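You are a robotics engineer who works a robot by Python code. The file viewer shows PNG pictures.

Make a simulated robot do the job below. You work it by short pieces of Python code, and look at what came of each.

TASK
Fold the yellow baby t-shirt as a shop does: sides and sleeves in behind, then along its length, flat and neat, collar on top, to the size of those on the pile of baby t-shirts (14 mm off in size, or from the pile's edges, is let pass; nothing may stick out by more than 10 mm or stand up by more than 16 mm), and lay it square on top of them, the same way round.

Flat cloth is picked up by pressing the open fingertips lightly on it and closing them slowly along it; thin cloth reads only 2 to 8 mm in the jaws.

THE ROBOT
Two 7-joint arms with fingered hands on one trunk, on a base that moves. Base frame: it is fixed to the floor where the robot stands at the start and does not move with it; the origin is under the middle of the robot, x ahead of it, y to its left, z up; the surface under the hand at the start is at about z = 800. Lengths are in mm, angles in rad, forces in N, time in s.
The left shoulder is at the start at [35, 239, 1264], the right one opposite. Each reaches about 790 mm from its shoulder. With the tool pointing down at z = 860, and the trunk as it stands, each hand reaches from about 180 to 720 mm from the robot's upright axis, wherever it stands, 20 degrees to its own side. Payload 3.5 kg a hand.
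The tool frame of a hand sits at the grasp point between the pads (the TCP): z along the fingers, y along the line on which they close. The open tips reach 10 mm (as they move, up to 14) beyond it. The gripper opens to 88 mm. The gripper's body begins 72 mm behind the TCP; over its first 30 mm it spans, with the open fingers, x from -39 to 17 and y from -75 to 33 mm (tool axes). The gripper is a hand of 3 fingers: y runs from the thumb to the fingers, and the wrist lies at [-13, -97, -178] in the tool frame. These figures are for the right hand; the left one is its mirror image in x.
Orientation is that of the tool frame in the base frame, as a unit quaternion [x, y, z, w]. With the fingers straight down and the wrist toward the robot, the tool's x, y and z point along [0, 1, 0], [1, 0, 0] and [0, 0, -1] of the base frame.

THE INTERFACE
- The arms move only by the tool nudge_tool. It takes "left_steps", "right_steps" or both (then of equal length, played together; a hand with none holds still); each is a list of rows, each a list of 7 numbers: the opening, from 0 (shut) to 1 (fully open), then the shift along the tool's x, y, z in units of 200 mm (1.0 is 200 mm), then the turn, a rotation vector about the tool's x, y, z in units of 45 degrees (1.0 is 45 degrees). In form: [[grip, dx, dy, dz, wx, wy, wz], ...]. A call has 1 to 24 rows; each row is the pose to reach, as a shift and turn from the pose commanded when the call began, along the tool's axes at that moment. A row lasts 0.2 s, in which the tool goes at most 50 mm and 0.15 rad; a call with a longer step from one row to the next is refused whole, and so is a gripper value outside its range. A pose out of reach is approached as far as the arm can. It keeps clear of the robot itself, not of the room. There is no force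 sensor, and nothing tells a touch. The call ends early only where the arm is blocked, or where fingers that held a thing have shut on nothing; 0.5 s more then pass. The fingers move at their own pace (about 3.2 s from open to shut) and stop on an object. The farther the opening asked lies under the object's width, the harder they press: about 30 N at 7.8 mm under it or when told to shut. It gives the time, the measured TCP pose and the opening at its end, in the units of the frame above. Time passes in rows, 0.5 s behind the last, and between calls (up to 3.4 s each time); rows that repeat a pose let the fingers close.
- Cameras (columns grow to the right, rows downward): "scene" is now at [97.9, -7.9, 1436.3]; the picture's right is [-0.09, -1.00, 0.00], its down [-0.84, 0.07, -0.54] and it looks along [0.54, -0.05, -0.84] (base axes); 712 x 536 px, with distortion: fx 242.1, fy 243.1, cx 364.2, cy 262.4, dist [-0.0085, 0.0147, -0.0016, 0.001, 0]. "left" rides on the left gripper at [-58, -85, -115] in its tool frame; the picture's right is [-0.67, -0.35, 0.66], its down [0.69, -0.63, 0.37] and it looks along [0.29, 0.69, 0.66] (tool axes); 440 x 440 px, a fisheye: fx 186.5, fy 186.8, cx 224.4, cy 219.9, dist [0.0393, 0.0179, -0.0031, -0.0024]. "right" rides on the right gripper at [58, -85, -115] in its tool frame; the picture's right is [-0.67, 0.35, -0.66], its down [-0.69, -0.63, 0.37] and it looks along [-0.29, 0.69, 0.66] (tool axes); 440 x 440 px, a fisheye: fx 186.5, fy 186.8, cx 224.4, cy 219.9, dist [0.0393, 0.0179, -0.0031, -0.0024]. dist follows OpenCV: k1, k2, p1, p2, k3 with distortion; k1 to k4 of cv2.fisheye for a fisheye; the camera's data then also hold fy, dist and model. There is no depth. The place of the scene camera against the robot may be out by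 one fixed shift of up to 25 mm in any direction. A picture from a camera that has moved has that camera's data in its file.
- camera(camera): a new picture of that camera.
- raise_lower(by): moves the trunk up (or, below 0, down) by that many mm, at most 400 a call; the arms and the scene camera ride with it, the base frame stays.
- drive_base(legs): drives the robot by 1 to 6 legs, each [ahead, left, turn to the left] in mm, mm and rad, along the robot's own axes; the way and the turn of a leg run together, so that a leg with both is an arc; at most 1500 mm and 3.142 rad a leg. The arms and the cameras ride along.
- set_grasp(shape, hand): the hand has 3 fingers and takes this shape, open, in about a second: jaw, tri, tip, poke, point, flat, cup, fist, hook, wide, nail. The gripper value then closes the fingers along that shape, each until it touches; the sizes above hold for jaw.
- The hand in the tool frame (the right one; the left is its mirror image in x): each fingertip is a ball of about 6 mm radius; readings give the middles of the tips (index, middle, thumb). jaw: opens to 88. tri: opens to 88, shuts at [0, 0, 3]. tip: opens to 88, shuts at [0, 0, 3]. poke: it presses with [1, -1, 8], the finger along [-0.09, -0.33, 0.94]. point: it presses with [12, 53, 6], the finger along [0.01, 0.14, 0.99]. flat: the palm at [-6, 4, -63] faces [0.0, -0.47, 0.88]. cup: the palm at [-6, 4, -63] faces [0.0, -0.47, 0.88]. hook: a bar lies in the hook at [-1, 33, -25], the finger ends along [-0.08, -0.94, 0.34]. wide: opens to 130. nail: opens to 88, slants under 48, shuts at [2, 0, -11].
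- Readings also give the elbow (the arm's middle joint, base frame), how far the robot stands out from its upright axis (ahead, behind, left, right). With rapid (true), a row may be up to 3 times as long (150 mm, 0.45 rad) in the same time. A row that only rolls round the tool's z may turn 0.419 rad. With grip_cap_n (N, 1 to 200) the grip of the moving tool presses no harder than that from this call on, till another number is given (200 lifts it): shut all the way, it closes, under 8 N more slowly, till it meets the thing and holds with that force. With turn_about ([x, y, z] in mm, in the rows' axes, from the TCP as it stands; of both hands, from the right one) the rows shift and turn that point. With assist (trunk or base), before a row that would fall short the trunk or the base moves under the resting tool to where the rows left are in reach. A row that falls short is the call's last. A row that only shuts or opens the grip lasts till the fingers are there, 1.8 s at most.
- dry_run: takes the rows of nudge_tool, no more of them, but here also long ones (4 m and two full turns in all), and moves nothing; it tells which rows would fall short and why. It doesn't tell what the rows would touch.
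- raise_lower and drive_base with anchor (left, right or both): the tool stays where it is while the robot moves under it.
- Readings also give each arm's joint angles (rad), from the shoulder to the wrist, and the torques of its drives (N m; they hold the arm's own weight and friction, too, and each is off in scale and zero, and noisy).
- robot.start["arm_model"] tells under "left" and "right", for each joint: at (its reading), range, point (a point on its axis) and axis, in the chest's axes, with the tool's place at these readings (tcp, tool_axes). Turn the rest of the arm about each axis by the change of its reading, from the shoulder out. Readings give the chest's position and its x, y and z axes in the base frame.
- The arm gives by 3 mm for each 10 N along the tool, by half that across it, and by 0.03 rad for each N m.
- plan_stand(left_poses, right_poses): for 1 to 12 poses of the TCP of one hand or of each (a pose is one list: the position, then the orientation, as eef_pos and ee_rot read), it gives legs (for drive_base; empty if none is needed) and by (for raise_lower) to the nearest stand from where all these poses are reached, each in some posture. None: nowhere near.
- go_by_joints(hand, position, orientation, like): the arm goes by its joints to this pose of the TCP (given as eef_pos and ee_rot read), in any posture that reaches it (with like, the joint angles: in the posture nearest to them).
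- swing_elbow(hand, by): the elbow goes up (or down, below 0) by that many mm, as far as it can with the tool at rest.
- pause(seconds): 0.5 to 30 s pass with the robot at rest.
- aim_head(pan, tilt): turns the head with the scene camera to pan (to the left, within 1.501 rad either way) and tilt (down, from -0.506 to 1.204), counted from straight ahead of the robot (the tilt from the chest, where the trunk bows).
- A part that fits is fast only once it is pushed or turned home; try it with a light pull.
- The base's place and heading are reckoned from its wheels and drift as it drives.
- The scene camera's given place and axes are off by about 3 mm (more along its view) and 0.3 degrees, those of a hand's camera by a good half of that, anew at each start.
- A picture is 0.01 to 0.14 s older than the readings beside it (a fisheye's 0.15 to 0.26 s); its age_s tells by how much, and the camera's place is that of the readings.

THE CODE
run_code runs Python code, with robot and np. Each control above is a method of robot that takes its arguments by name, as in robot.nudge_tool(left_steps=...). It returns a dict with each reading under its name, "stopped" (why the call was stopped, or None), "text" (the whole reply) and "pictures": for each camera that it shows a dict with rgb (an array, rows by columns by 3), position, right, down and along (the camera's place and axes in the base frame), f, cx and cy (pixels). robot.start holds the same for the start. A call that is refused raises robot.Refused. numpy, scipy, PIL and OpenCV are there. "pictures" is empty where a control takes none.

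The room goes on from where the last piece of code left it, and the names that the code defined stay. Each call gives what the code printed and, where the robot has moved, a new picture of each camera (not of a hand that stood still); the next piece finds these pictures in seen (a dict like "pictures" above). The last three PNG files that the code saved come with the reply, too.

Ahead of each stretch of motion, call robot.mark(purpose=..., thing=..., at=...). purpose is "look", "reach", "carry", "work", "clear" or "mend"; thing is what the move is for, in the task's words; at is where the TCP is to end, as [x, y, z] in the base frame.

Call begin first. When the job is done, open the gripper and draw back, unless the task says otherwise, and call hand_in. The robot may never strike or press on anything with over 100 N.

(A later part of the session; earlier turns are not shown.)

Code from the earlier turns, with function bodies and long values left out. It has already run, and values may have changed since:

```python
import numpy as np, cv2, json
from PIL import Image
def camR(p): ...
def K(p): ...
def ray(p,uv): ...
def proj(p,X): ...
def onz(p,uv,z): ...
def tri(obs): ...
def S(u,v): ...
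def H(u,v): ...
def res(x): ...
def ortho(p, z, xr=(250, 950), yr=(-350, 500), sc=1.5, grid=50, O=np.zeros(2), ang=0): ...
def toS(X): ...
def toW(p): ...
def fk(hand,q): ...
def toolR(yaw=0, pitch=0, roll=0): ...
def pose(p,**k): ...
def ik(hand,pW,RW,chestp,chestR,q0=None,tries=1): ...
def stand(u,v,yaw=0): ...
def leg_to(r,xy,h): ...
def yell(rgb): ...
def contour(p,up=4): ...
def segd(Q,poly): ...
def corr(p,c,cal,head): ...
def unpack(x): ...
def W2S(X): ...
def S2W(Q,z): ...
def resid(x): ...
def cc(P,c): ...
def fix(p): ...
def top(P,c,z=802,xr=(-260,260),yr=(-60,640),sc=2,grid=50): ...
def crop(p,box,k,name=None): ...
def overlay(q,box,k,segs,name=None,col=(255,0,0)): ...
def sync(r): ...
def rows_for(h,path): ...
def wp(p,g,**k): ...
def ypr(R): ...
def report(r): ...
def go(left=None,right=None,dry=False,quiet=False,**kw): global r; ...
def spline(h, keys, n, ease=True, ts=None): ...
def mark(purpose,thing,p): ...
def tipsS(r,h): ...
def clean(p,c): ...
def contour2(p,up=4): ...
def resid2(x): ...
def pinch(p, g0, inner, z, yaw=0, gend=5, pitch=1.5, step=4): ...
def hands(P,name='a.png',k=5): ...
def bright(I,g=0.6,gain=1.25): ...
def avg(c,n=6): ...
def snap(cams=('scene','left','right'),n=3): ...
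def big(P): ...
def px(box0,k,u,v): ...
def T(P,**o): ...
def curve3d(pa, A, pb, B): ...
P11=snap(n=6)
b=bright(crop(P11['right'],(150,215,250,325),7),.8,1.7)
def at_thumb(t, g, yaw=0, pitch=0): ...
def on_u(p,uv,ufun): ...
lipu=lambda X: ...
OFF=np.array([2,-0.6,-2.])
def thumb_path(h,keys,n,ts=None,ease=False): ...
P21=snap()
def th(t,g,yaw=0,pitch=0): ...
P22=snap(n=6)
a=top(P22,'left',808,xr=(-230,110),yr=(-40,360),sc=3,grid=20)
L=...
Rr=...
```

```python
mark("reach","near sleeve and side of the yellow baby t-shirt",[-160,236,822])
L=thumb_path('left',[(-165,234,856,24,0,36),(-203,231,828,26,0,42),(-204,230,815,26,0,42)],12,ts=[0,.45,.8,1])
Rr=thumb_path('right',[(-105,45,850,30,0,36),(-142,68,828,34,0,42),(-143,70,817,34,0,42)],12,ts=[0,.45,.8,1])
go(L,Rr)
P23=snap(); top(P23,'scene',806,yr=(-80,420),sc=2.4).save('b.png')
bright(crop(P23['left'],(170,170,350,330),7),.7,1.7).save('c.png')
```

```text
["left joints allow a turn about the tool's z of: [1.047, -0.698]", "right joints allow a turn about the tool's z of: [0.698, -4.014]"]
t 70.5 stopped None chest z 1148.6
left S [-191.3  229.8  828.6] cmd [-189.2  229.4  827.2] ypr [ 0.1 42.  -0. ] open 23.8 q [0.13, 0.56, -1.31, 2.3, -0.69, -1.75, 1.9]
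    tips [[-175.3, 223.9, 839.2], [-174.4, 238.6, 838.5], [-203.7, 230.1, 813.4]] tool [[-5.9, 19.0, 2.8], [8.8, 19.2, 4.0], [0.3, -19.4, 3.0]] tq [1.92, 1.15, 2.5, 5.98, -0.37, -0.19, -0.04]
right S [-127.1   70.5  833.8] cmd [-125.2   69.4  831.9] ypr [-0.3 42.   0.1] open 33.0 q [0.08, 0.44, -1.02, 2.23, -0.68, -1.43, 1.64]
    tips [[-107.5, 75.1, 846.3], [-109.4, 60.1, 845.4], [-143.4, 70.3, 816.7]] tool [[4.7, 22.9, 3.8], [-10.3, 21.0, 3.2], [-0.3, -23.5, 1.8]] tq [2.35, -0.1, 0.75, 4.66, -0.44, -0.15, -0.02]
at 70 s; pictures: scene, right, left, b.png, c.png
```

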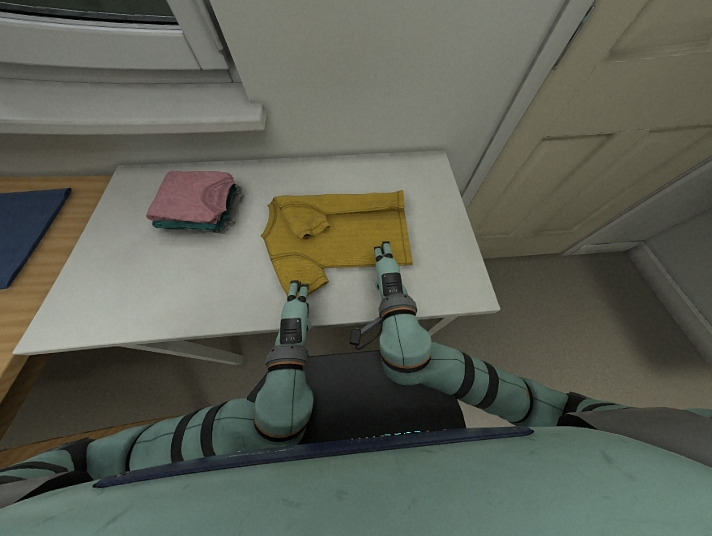

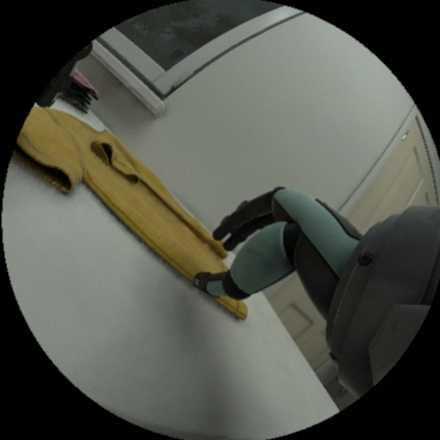

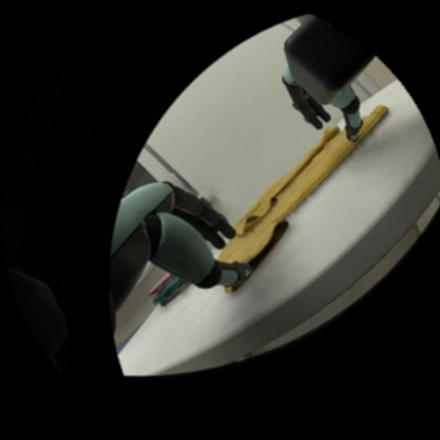

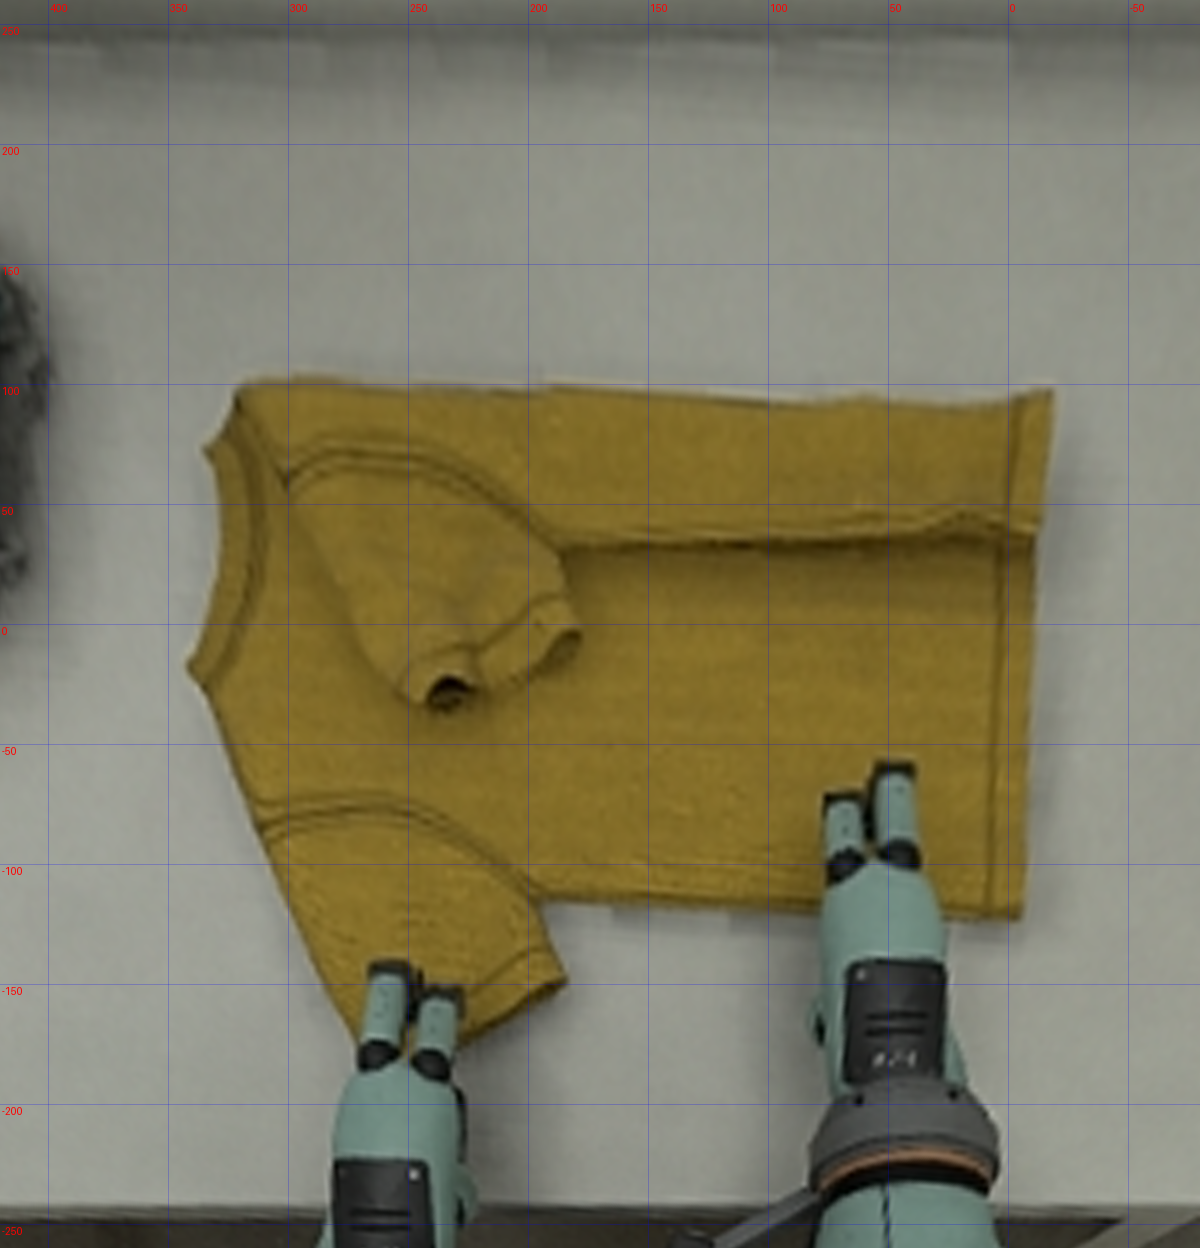

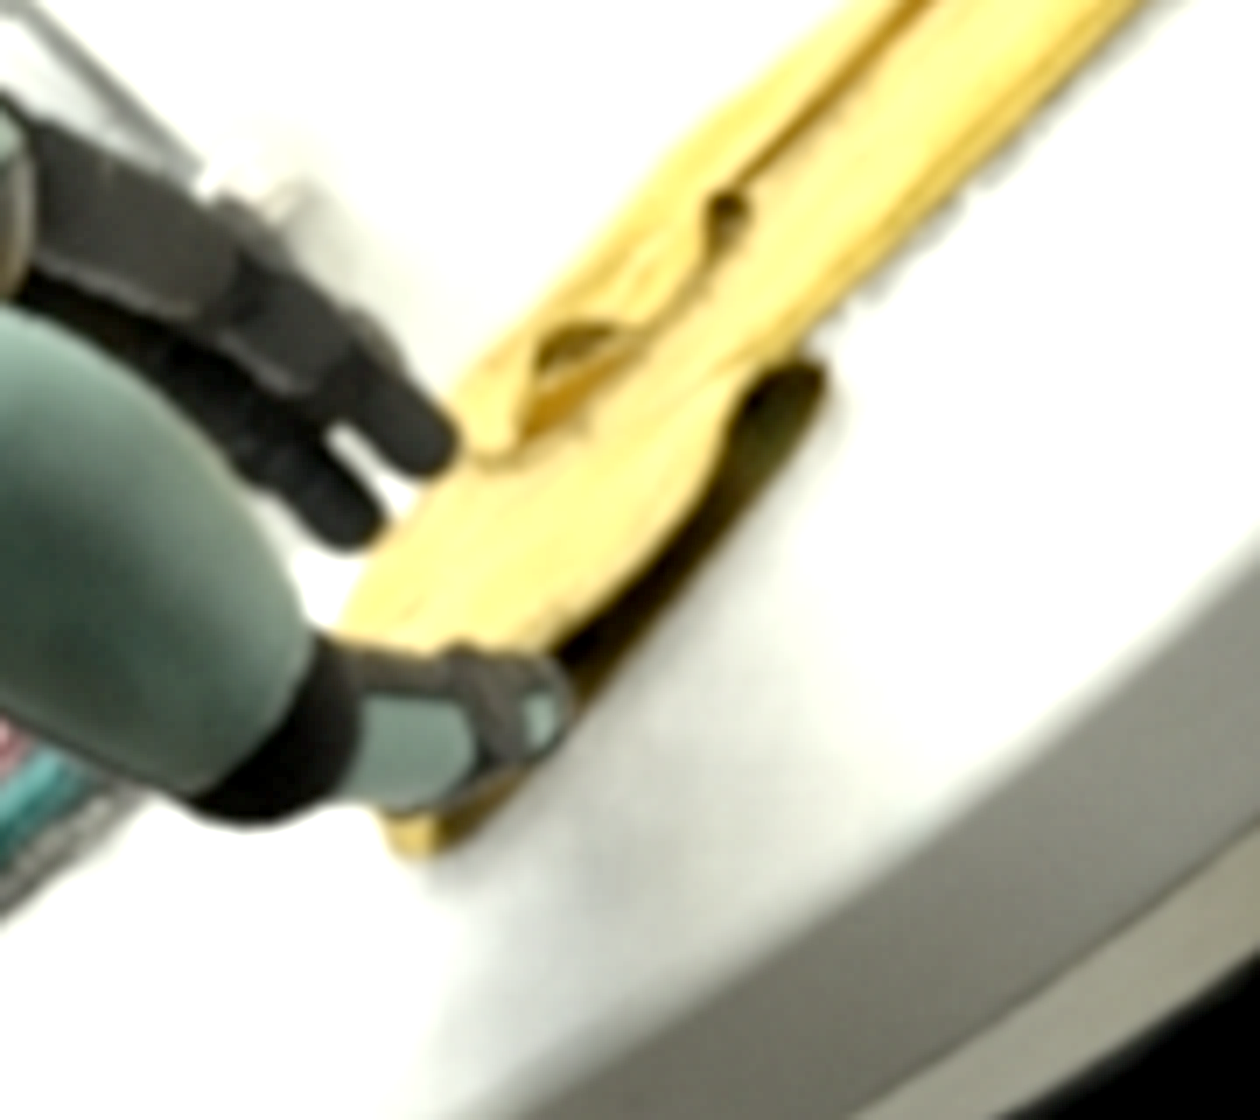

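```python
l_=cc(P23,'left'); lb=(170,170)
lipu=lambda X: -150-(X[:,1]-184)*0.585
for nm,p in [('corner',(822,375)),('up',(790,355)),('up',(740,400)),('up',(705,495)),('up',(630,575)),('up',(550,645)),('low',(780,460)),('low',(700,560)),('low',(590,700)),('low',(520,785)),('tip',(425,855))]:
    print(nm,on_u(l_,px(lb,7,*p),lipu))
print(toS(l_['position']))
l_=cc(P11,'left'); 
for nm,p in [('up',(1110,475)),('up',(1000,570)),('up',(950,750)),('up',(850,910)),('up',(720,1060)),('low',(1195,560)),('low',(1060,800)),('low',(870,1075))]:
    print('earlier',nm,on_u(l_,px((200,210),9,*p),lambda X: -152-(X[:,1]-181)*0.585))
```

```text
corner [-151.2  186.   801.8]
up [-151.9  187.2  807.4]
up [-157.1  196.1  809. ]
up [-163.9  207.8  804.4]
up [-171.7  220.9  805.4]
up [-178.7  233.2  807.6]
low [-158.2  197.9  799.1]
low [-167.5  213.8  799.1]
low [-179.5  234.7  798.5]
low [-186.9  247.   798.3]
tip [-194.4  259.8  801.6]
[-332.8  173.9  854. ]
earlier up [-153.8  184.2  809.1]
earlier up [-158.6  192.4  811.7]
earlier up [-163.7  200.9  807.1]
earlier up [-169.2  210.3  805.8]
earlier up [-174.8  220.   806. ]
earlier low [-153.6  183.7  800.1]
earlier low [-162.3  198.6  798.2]
earlier low [-172.3  215.8  797. ]
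at 70 s; pictures: none, as the robot has not moved
```

```python
L=spline('left',[(-178,235,826,24,0,20),(-170,238,816,24,0,2),(-169.5,238,808,24,0,0.5)],9,ts=[0,.42,.78,1])
L+=[wp([-169.5,238,807.5],24,pitch=.5),wp([-167.5,238,807.5],20,pitch=.5),wp([-165.5,238,807.5],16,pitch=0),wp([-163.5,238,807.7],12,pitch=-1),wp([-161.5,238,808],0,pitch=-2)]+[wp([-160,238,808.5],0,pitch=-3)]*3
go(L,grip_cap_n=12)
P24=snap(); top(P24,'scene',806,yr=(-80,420),sc=2.4).save('b.png')
a=bright(crop(P24['left'],(170,170,350,330),5),.7,1.6); b=bright(crop(P24['right'],(0,80,144,208),6),.7,1.6).resize((900,800))
Image.fromarray(np.hstack([a,b])).save('c.png')
```

```text
Traceback (most recent call last):
  File "code50", line 4, in <module>
    go(L,grip_cap_n=12)
    ~~^^^^^^^^^^^^^^^^^
  File "code14", line 30, in go
    r=robot.nudge_tool(**a,**kw)
Refused: row 5 steps farther than a row can; nothing moved
at 70 s; pictures: scene
```

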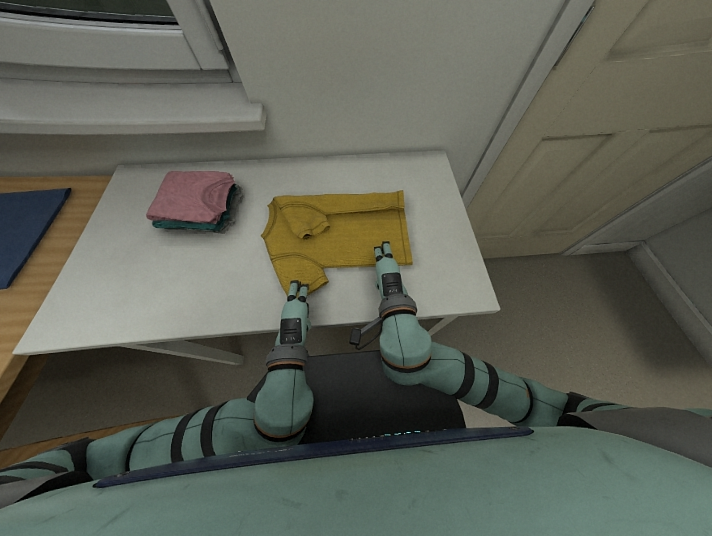

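```python
L=spline('left',[(-178,235,826,24,0,20),(-170,238,817,24,0,2),(-169.5,238,808,24,0,0.5)],10,ts=[0,.38,.75,1],ease=False)
L+=[wp([-169.5,238,807.5],24,pitch=.5),wp([-167.5,238,807.5],20,pitch=.5),wp([-165.5,238,807.5],16,pitch=0),wp([-163.5,238,807.7],12,pitch=-1),wp([-161.5,238,808],0,pitch=-2)]+[wp([-160,238,808.5],0,pitch=-3)]*2
go(L,grip_cap_n=12)
P24=snap(); top(P24,'scene',806,yr=(-80,420),sc=2.4).save('b.png')
a=bright(crop(P24['left'],(170,170,350,330),5),.7,1.6); b=bright(crop(P24['right'],(0,80,144,208),6),.7,1.6).resize((900,800))
Image.fromarray(np.hstack([a,b])).save('c.png')
```

```text
["left joints allow a turn about the tool's z of: [5.76, -0.524]"]
t 74.3 stopped None chest z 1149.0
left S [-162.3  238.9  810.7] cmd [-160.   238.   808.5] ypr [ 0.1 -3.1 -0. ] open 9.9 q [0.13, 0.2, -0.67, 2.36, 0.53, -2.21, 1.43]
    tips [[-154.0, 233.6, 808.0], [-155.0, 248.1, 809.4], [-166.7, 238.4, 810.6]] tool [[-5.4, 8.5, 2.3], [9.1, 7.4, 0.9], [-0.5, -4.3, 0.3]] tq [3.3, -0.42, 2.04, 4.48, 0.1, 0.09, -0.04]
right S [-127.2   70.4  833.6] cmd [-125.2   69.4  831.9] ypr [-0.3 42.   0.1] open 33.0 q [0.08, 0.44, -1.02, 2.23, -0.68, -1.43, 1.64]
    tips [[-107.7, 75.0, 846.1], [-109.5, 60.1, 845.2], [-143.5, 70.2, 816.5]] tool [[4.7, 22.9, 3.8], [-10.3, 21.0, 3.2], [-0.3, -23.5, 1.8]] tq [1.93, 0.51, 0.44, 4.68, -0.49, -0.06, 0.02]
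at 74 s; pictures: scene, left, b.png, c.png
```

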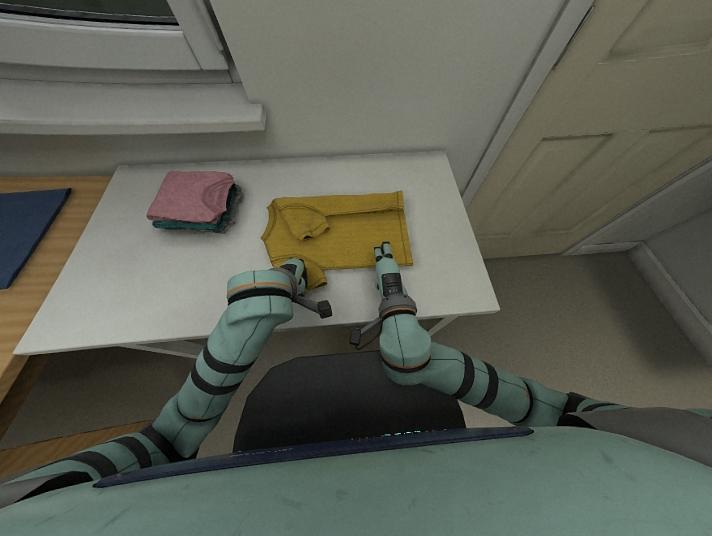

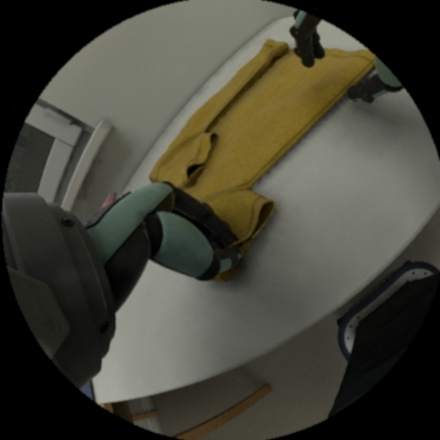

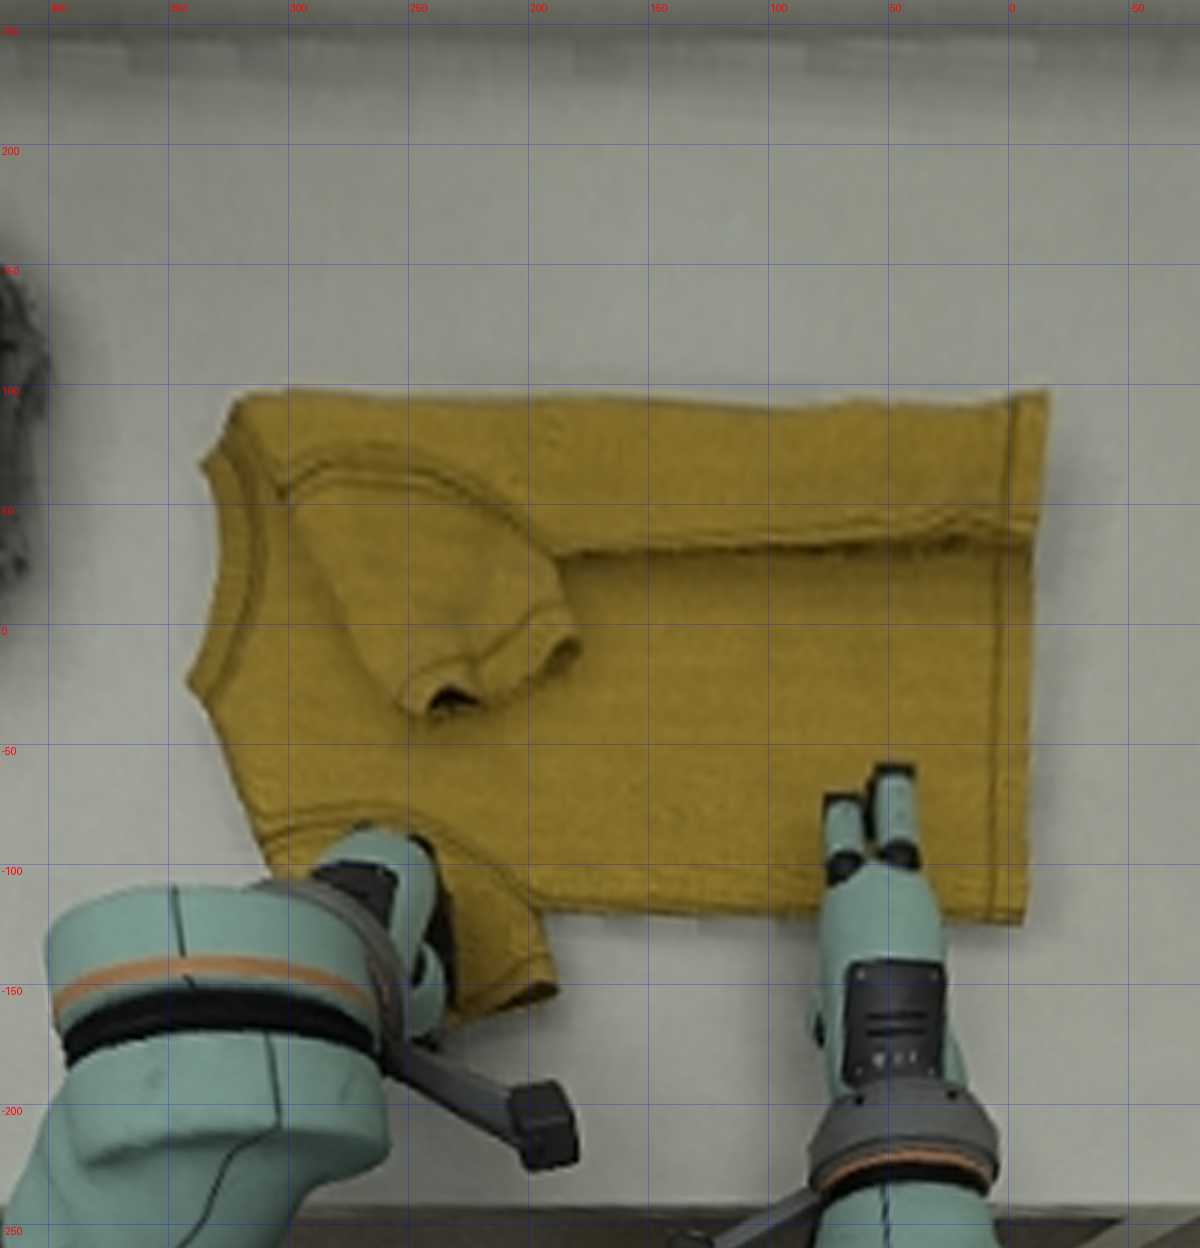

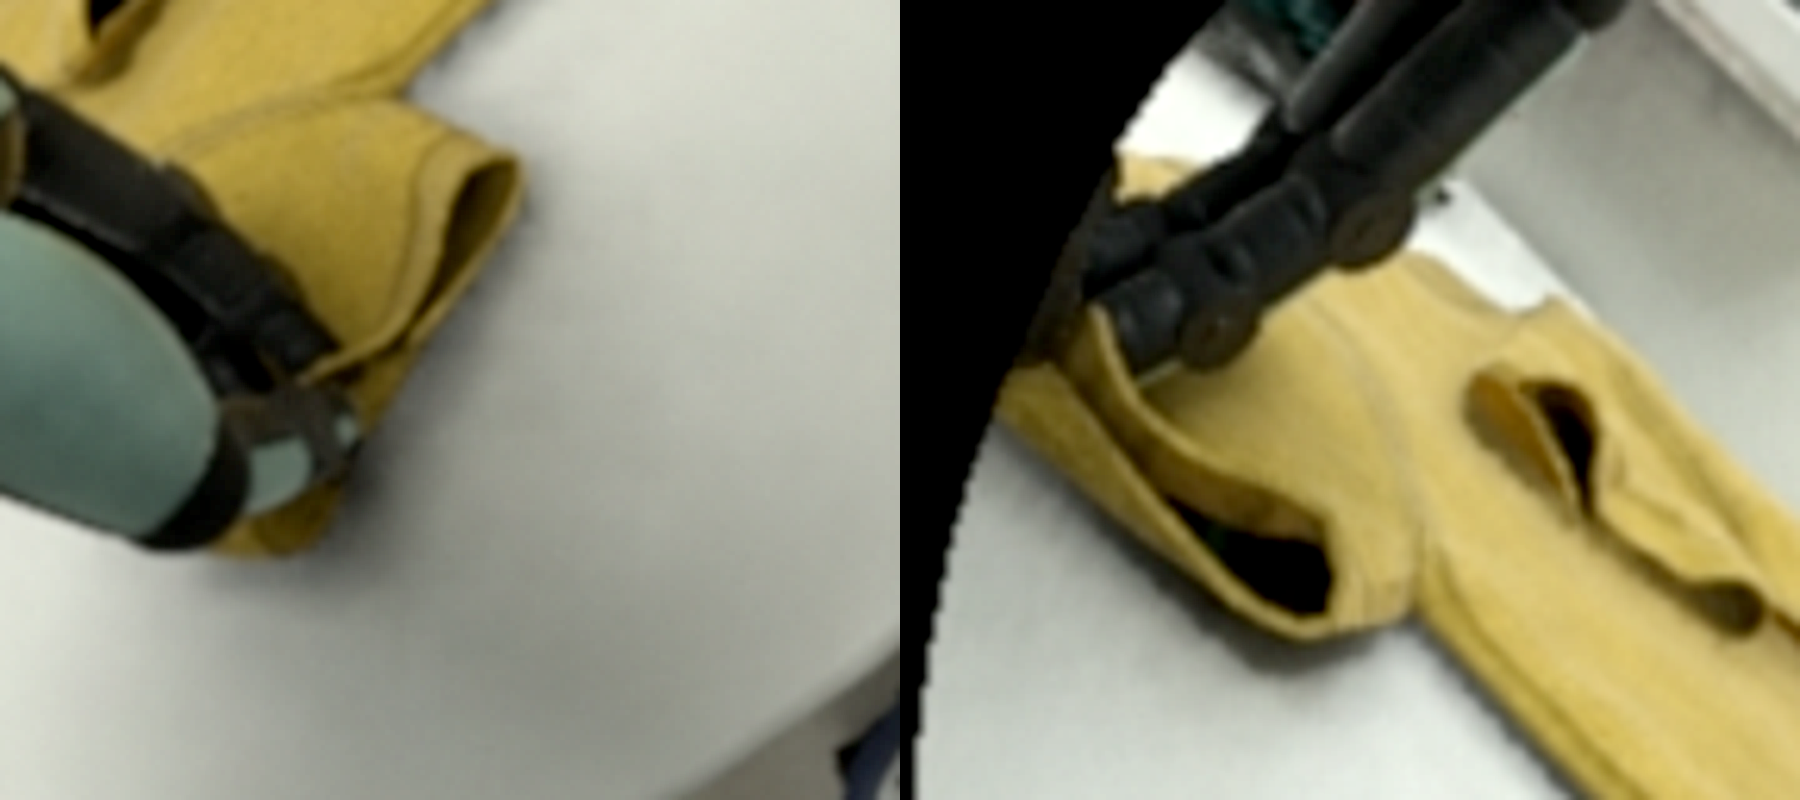

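```python
mark("work","fold the near side and sleeve of the yellow baby t-shirt in",[-105,238,900])
L=[wp([-160,238,808.5],0,pitch=-3)]*2+spline('left',[(-161,238,828,0,0,0),(-145,238,868,0,0,2),(-105,238,900,0,0,-3)],9)
go(L)
P25=snap(); big(P25); top(P25,'scene',808,yr=(-80,420),sc=2.4).save('b.png')
```

```text
["left joints allow a turn about the tool's z of: [5.76, 0.0]"]
t 77.1 stopped None chest z 1148.8
left S [-107.1  238.2  902.2] cmd [-105.  238.  900.] ypr [-0.1 -3.1 -0. ] open 7.3 q [0.36, -0.13, -0.38, 2.35, 0.83, -2.73, 1.44]
    tips [[-98.7, 232.8, 899.5], [-100.7, 247.6, 899.9], [-110.4, 237.9, 902.4]] tool [[-5.4, 8.5, 2.3], [9.4, 6.5, 2.0], [-0.3, -3.3, 0.0]] tq [6.34, -1.66, 0.91, 3.93, 0.07, 0.07, -0.04]
right S [-127.3   70.1  833.9] cmd [-125.2   69.4  831.9] ypr [-0.3 41.9  0.2] open 33.0 q [0.08, 0.44, -1.02, 2.23, -0.68, -1.44, 1.64]
    tips [[-107.7, 74.7, 846.4], [-109.5, 59.7, 845.5], [-143.5, 69.9, 816.9]] tool [[4.7, 22.9, 3.8], [-10.3, 21.0, 3.2], [-0.3, -23.5, 1.8]] tq [2.3, 0.23, 0.4, 4.06, -0.59, 0.02, 0.07]
at 77 s; pictures: scene, left, a.png, b.png
```

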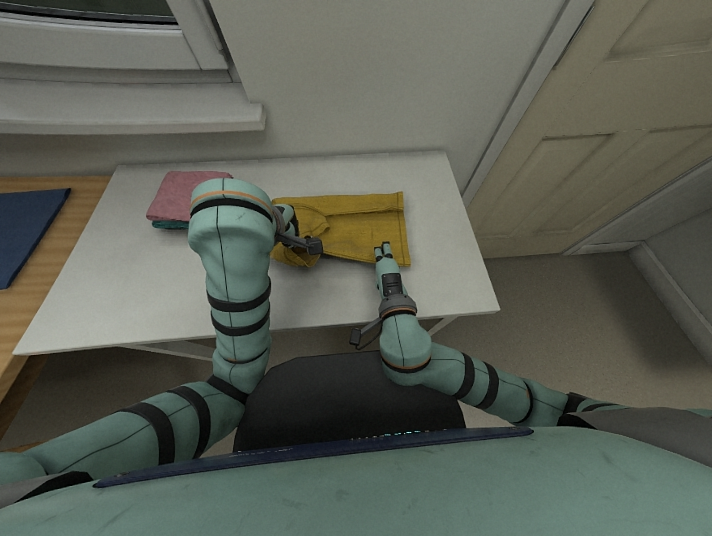

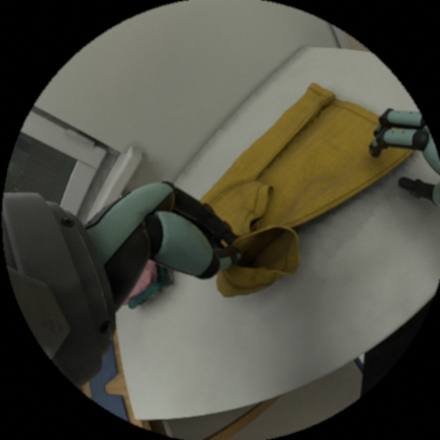

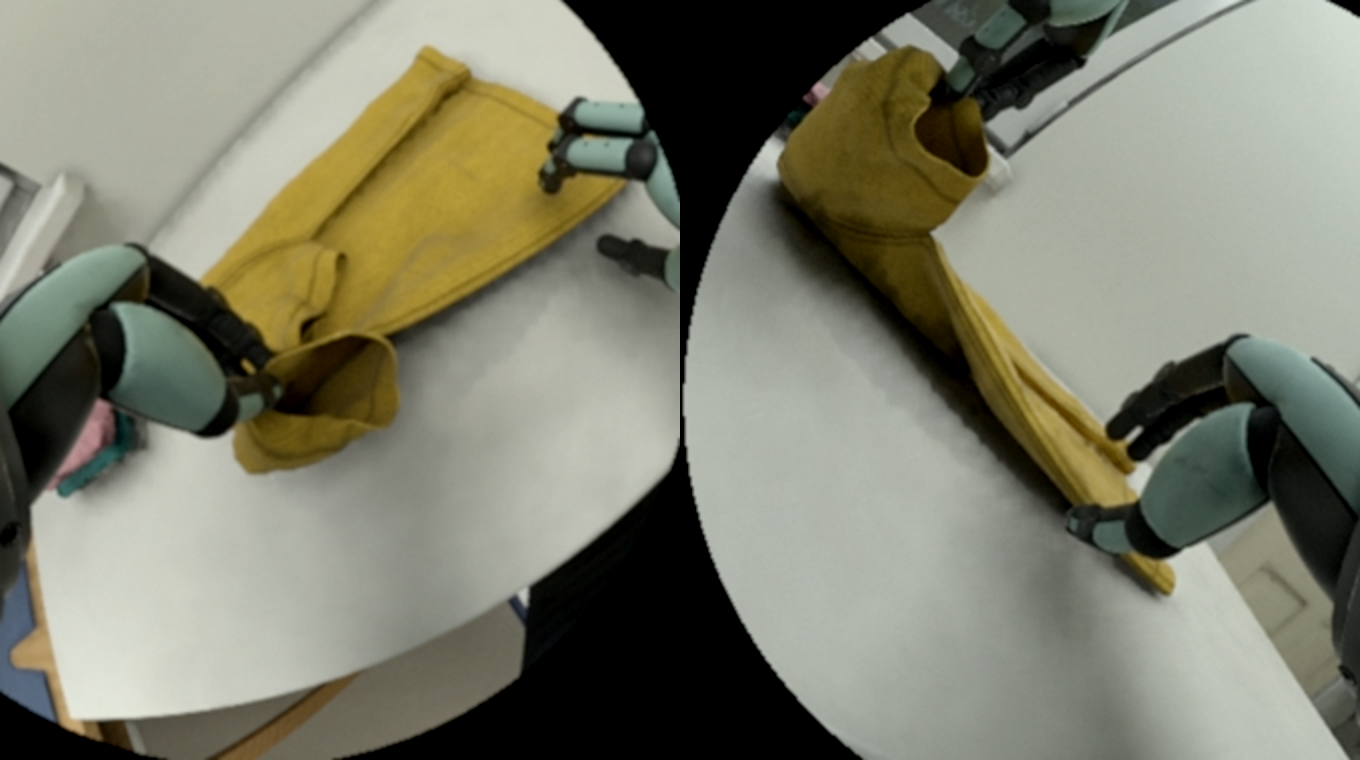

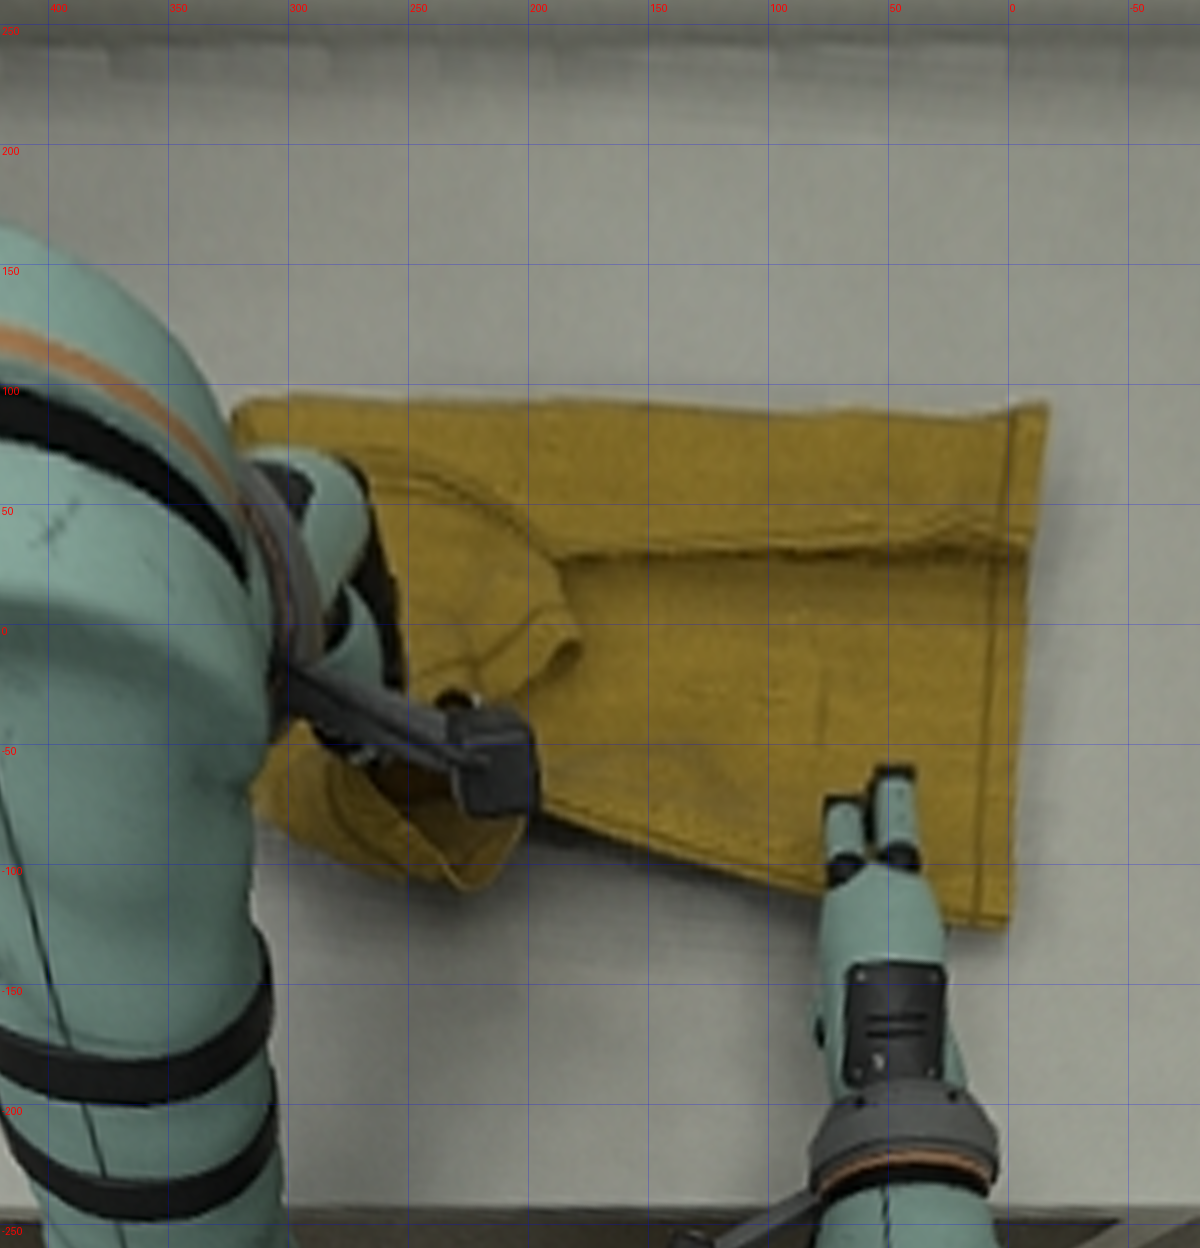

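```python
s_,l_,r_=[cc(P25,c) for c in ('scene','left','right')]
def Sx(u,v,z): return proj(s_,[toW([u,v,z])])[0]
A=[Sx(*p,808) for p in [(-77,190),(-90,160),(-101,130),(-111,100),(-115,82),(-125,20),(-125,1)]]
B=[np.array([(u-680)/2,20+v/2]) for u,v in [(932,235),(950,300),(980,370),(1030,445),(1080,503),(1130,550),(1168,588)]]
print(curve3d(s_,A,r_,B))
B=[np.array([100+u/2,60+v/2]) for u,v in [(385,335),(450,303),(520,260),(580,220),(625,185)]]
print(curve3d(s_,A[:5],l_,B))
bright(crop(P25['right'],(100,120,260,330),6),.8,1.5).save('a.png')
```

```text
[[ -95.6  186.   840.5    0. ]
 [-101.6  158.8  829.3    0.1]
 [-107.4  129.9  820.3    0.1]
 [-114.4  100.6  814.8    0.2]
 [-117.5   82.4  813.1    0.1]
 [-125.2   20.   808.4    0.1]
 [-123.6    0.3  805.2    0.1]]
[[-164.2  171.3  960.5    0. ]
 [-140.1  154.4  899.9    0. ]
 [-124.6  130.   853.1    0. ]
 [-113.2  100.3  812.3    0. ]
 [-124.4   83.9  827.     0. ]]
at 77 s; pictures: a.png
```

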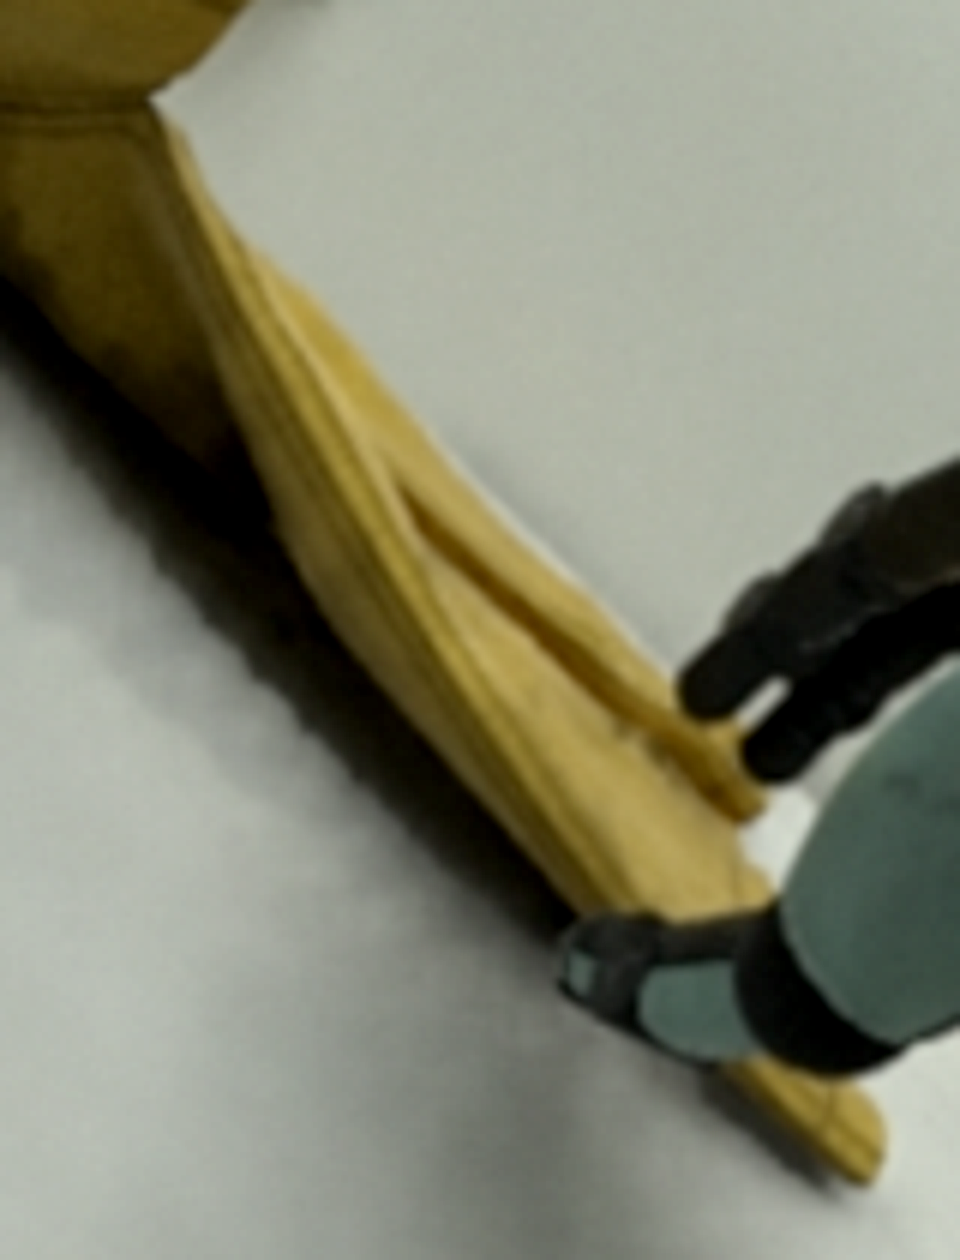

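```python
Rr=thumb_path('right',[(-130,140,810,30,4,45),(-112,152,808.5,30,6,46),(-97,146,808.5,30,6,46),(-100,110,810,30,4,46),(-106,60,812,30,2,45),(-110,22,814,30,0,44)],18,ts=[0,.22,.33,.44,.6,.8,1])
d=robot.dry_run(right_steps=rows_for('right',Rr)); print(d['text'][:300])
if 'every row is in reach' in d['text']:
    mark("reach","near hem corner of the yellow baby t-shirt",[-97,22,830])
    go(None,Rr)
    P26=snap(); big(P26); top(P26,'scene',808,yr=(-80,420),sc=2.4).save('b.png')
    bright(crop(P26['right'],(100,160,280,330),6),.7,1.6).save('c.png')
```

```text
every row is in reach
right fingertips at the last pose, as now bent (base frame): [[596.0, -206.0, 844.0], [601.0, -220.0, 843.0], [567.0, -222.0, 812.0]]
["right joints allow a turn about the tool's z of: [1.047, -3.491]"]
t 81.0 stopped None chest z 1148.9
left S [-107.2  238.2  901.8] cmd [-105.  238.  900.] ypr [-0.1 -2.9 -0. ] open 7.3 q [0.36, -0.12, -0.38, 2.35, 0.83, -2.72, 1.44]
    tips [[-98.8, 232.8, 899.1], [-100.8, 247.6, 899.5], [-110.5, 237.9, 902.0]] tool [[-5.4, 8.5, 2.3], [9.4, 6.5, 2.0], [-0.3, -3.3, 0.0]] tq [6.4, -2.01, 1.24, 4.31, 0.04, 0.1, -0.01]
right S [-96.2  22.4 830.2] cmd [-94.3  21.4 828. ] ypr [ 0.  43.9  0. ] open 30.4 q [0.1, 0.58, -0.92, 2.23, -0.65, -1.32, 1.7]
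    tips [[-79.5, 27.6, 842.8], [-78.9, 12.6, 843.1], [-111.4, 22.2, 813.5]] tool [[5.2, 20.8, 2.6], [-9.8, 21.4, 2.7], [-0.2, -22.5, 1.5]] tq [2.43, 2.55, 1.46, 4.06, -0.59, 0.0, 0.08]
at 81 s; pictures: scene, right, a.png, b.png, c.png
```

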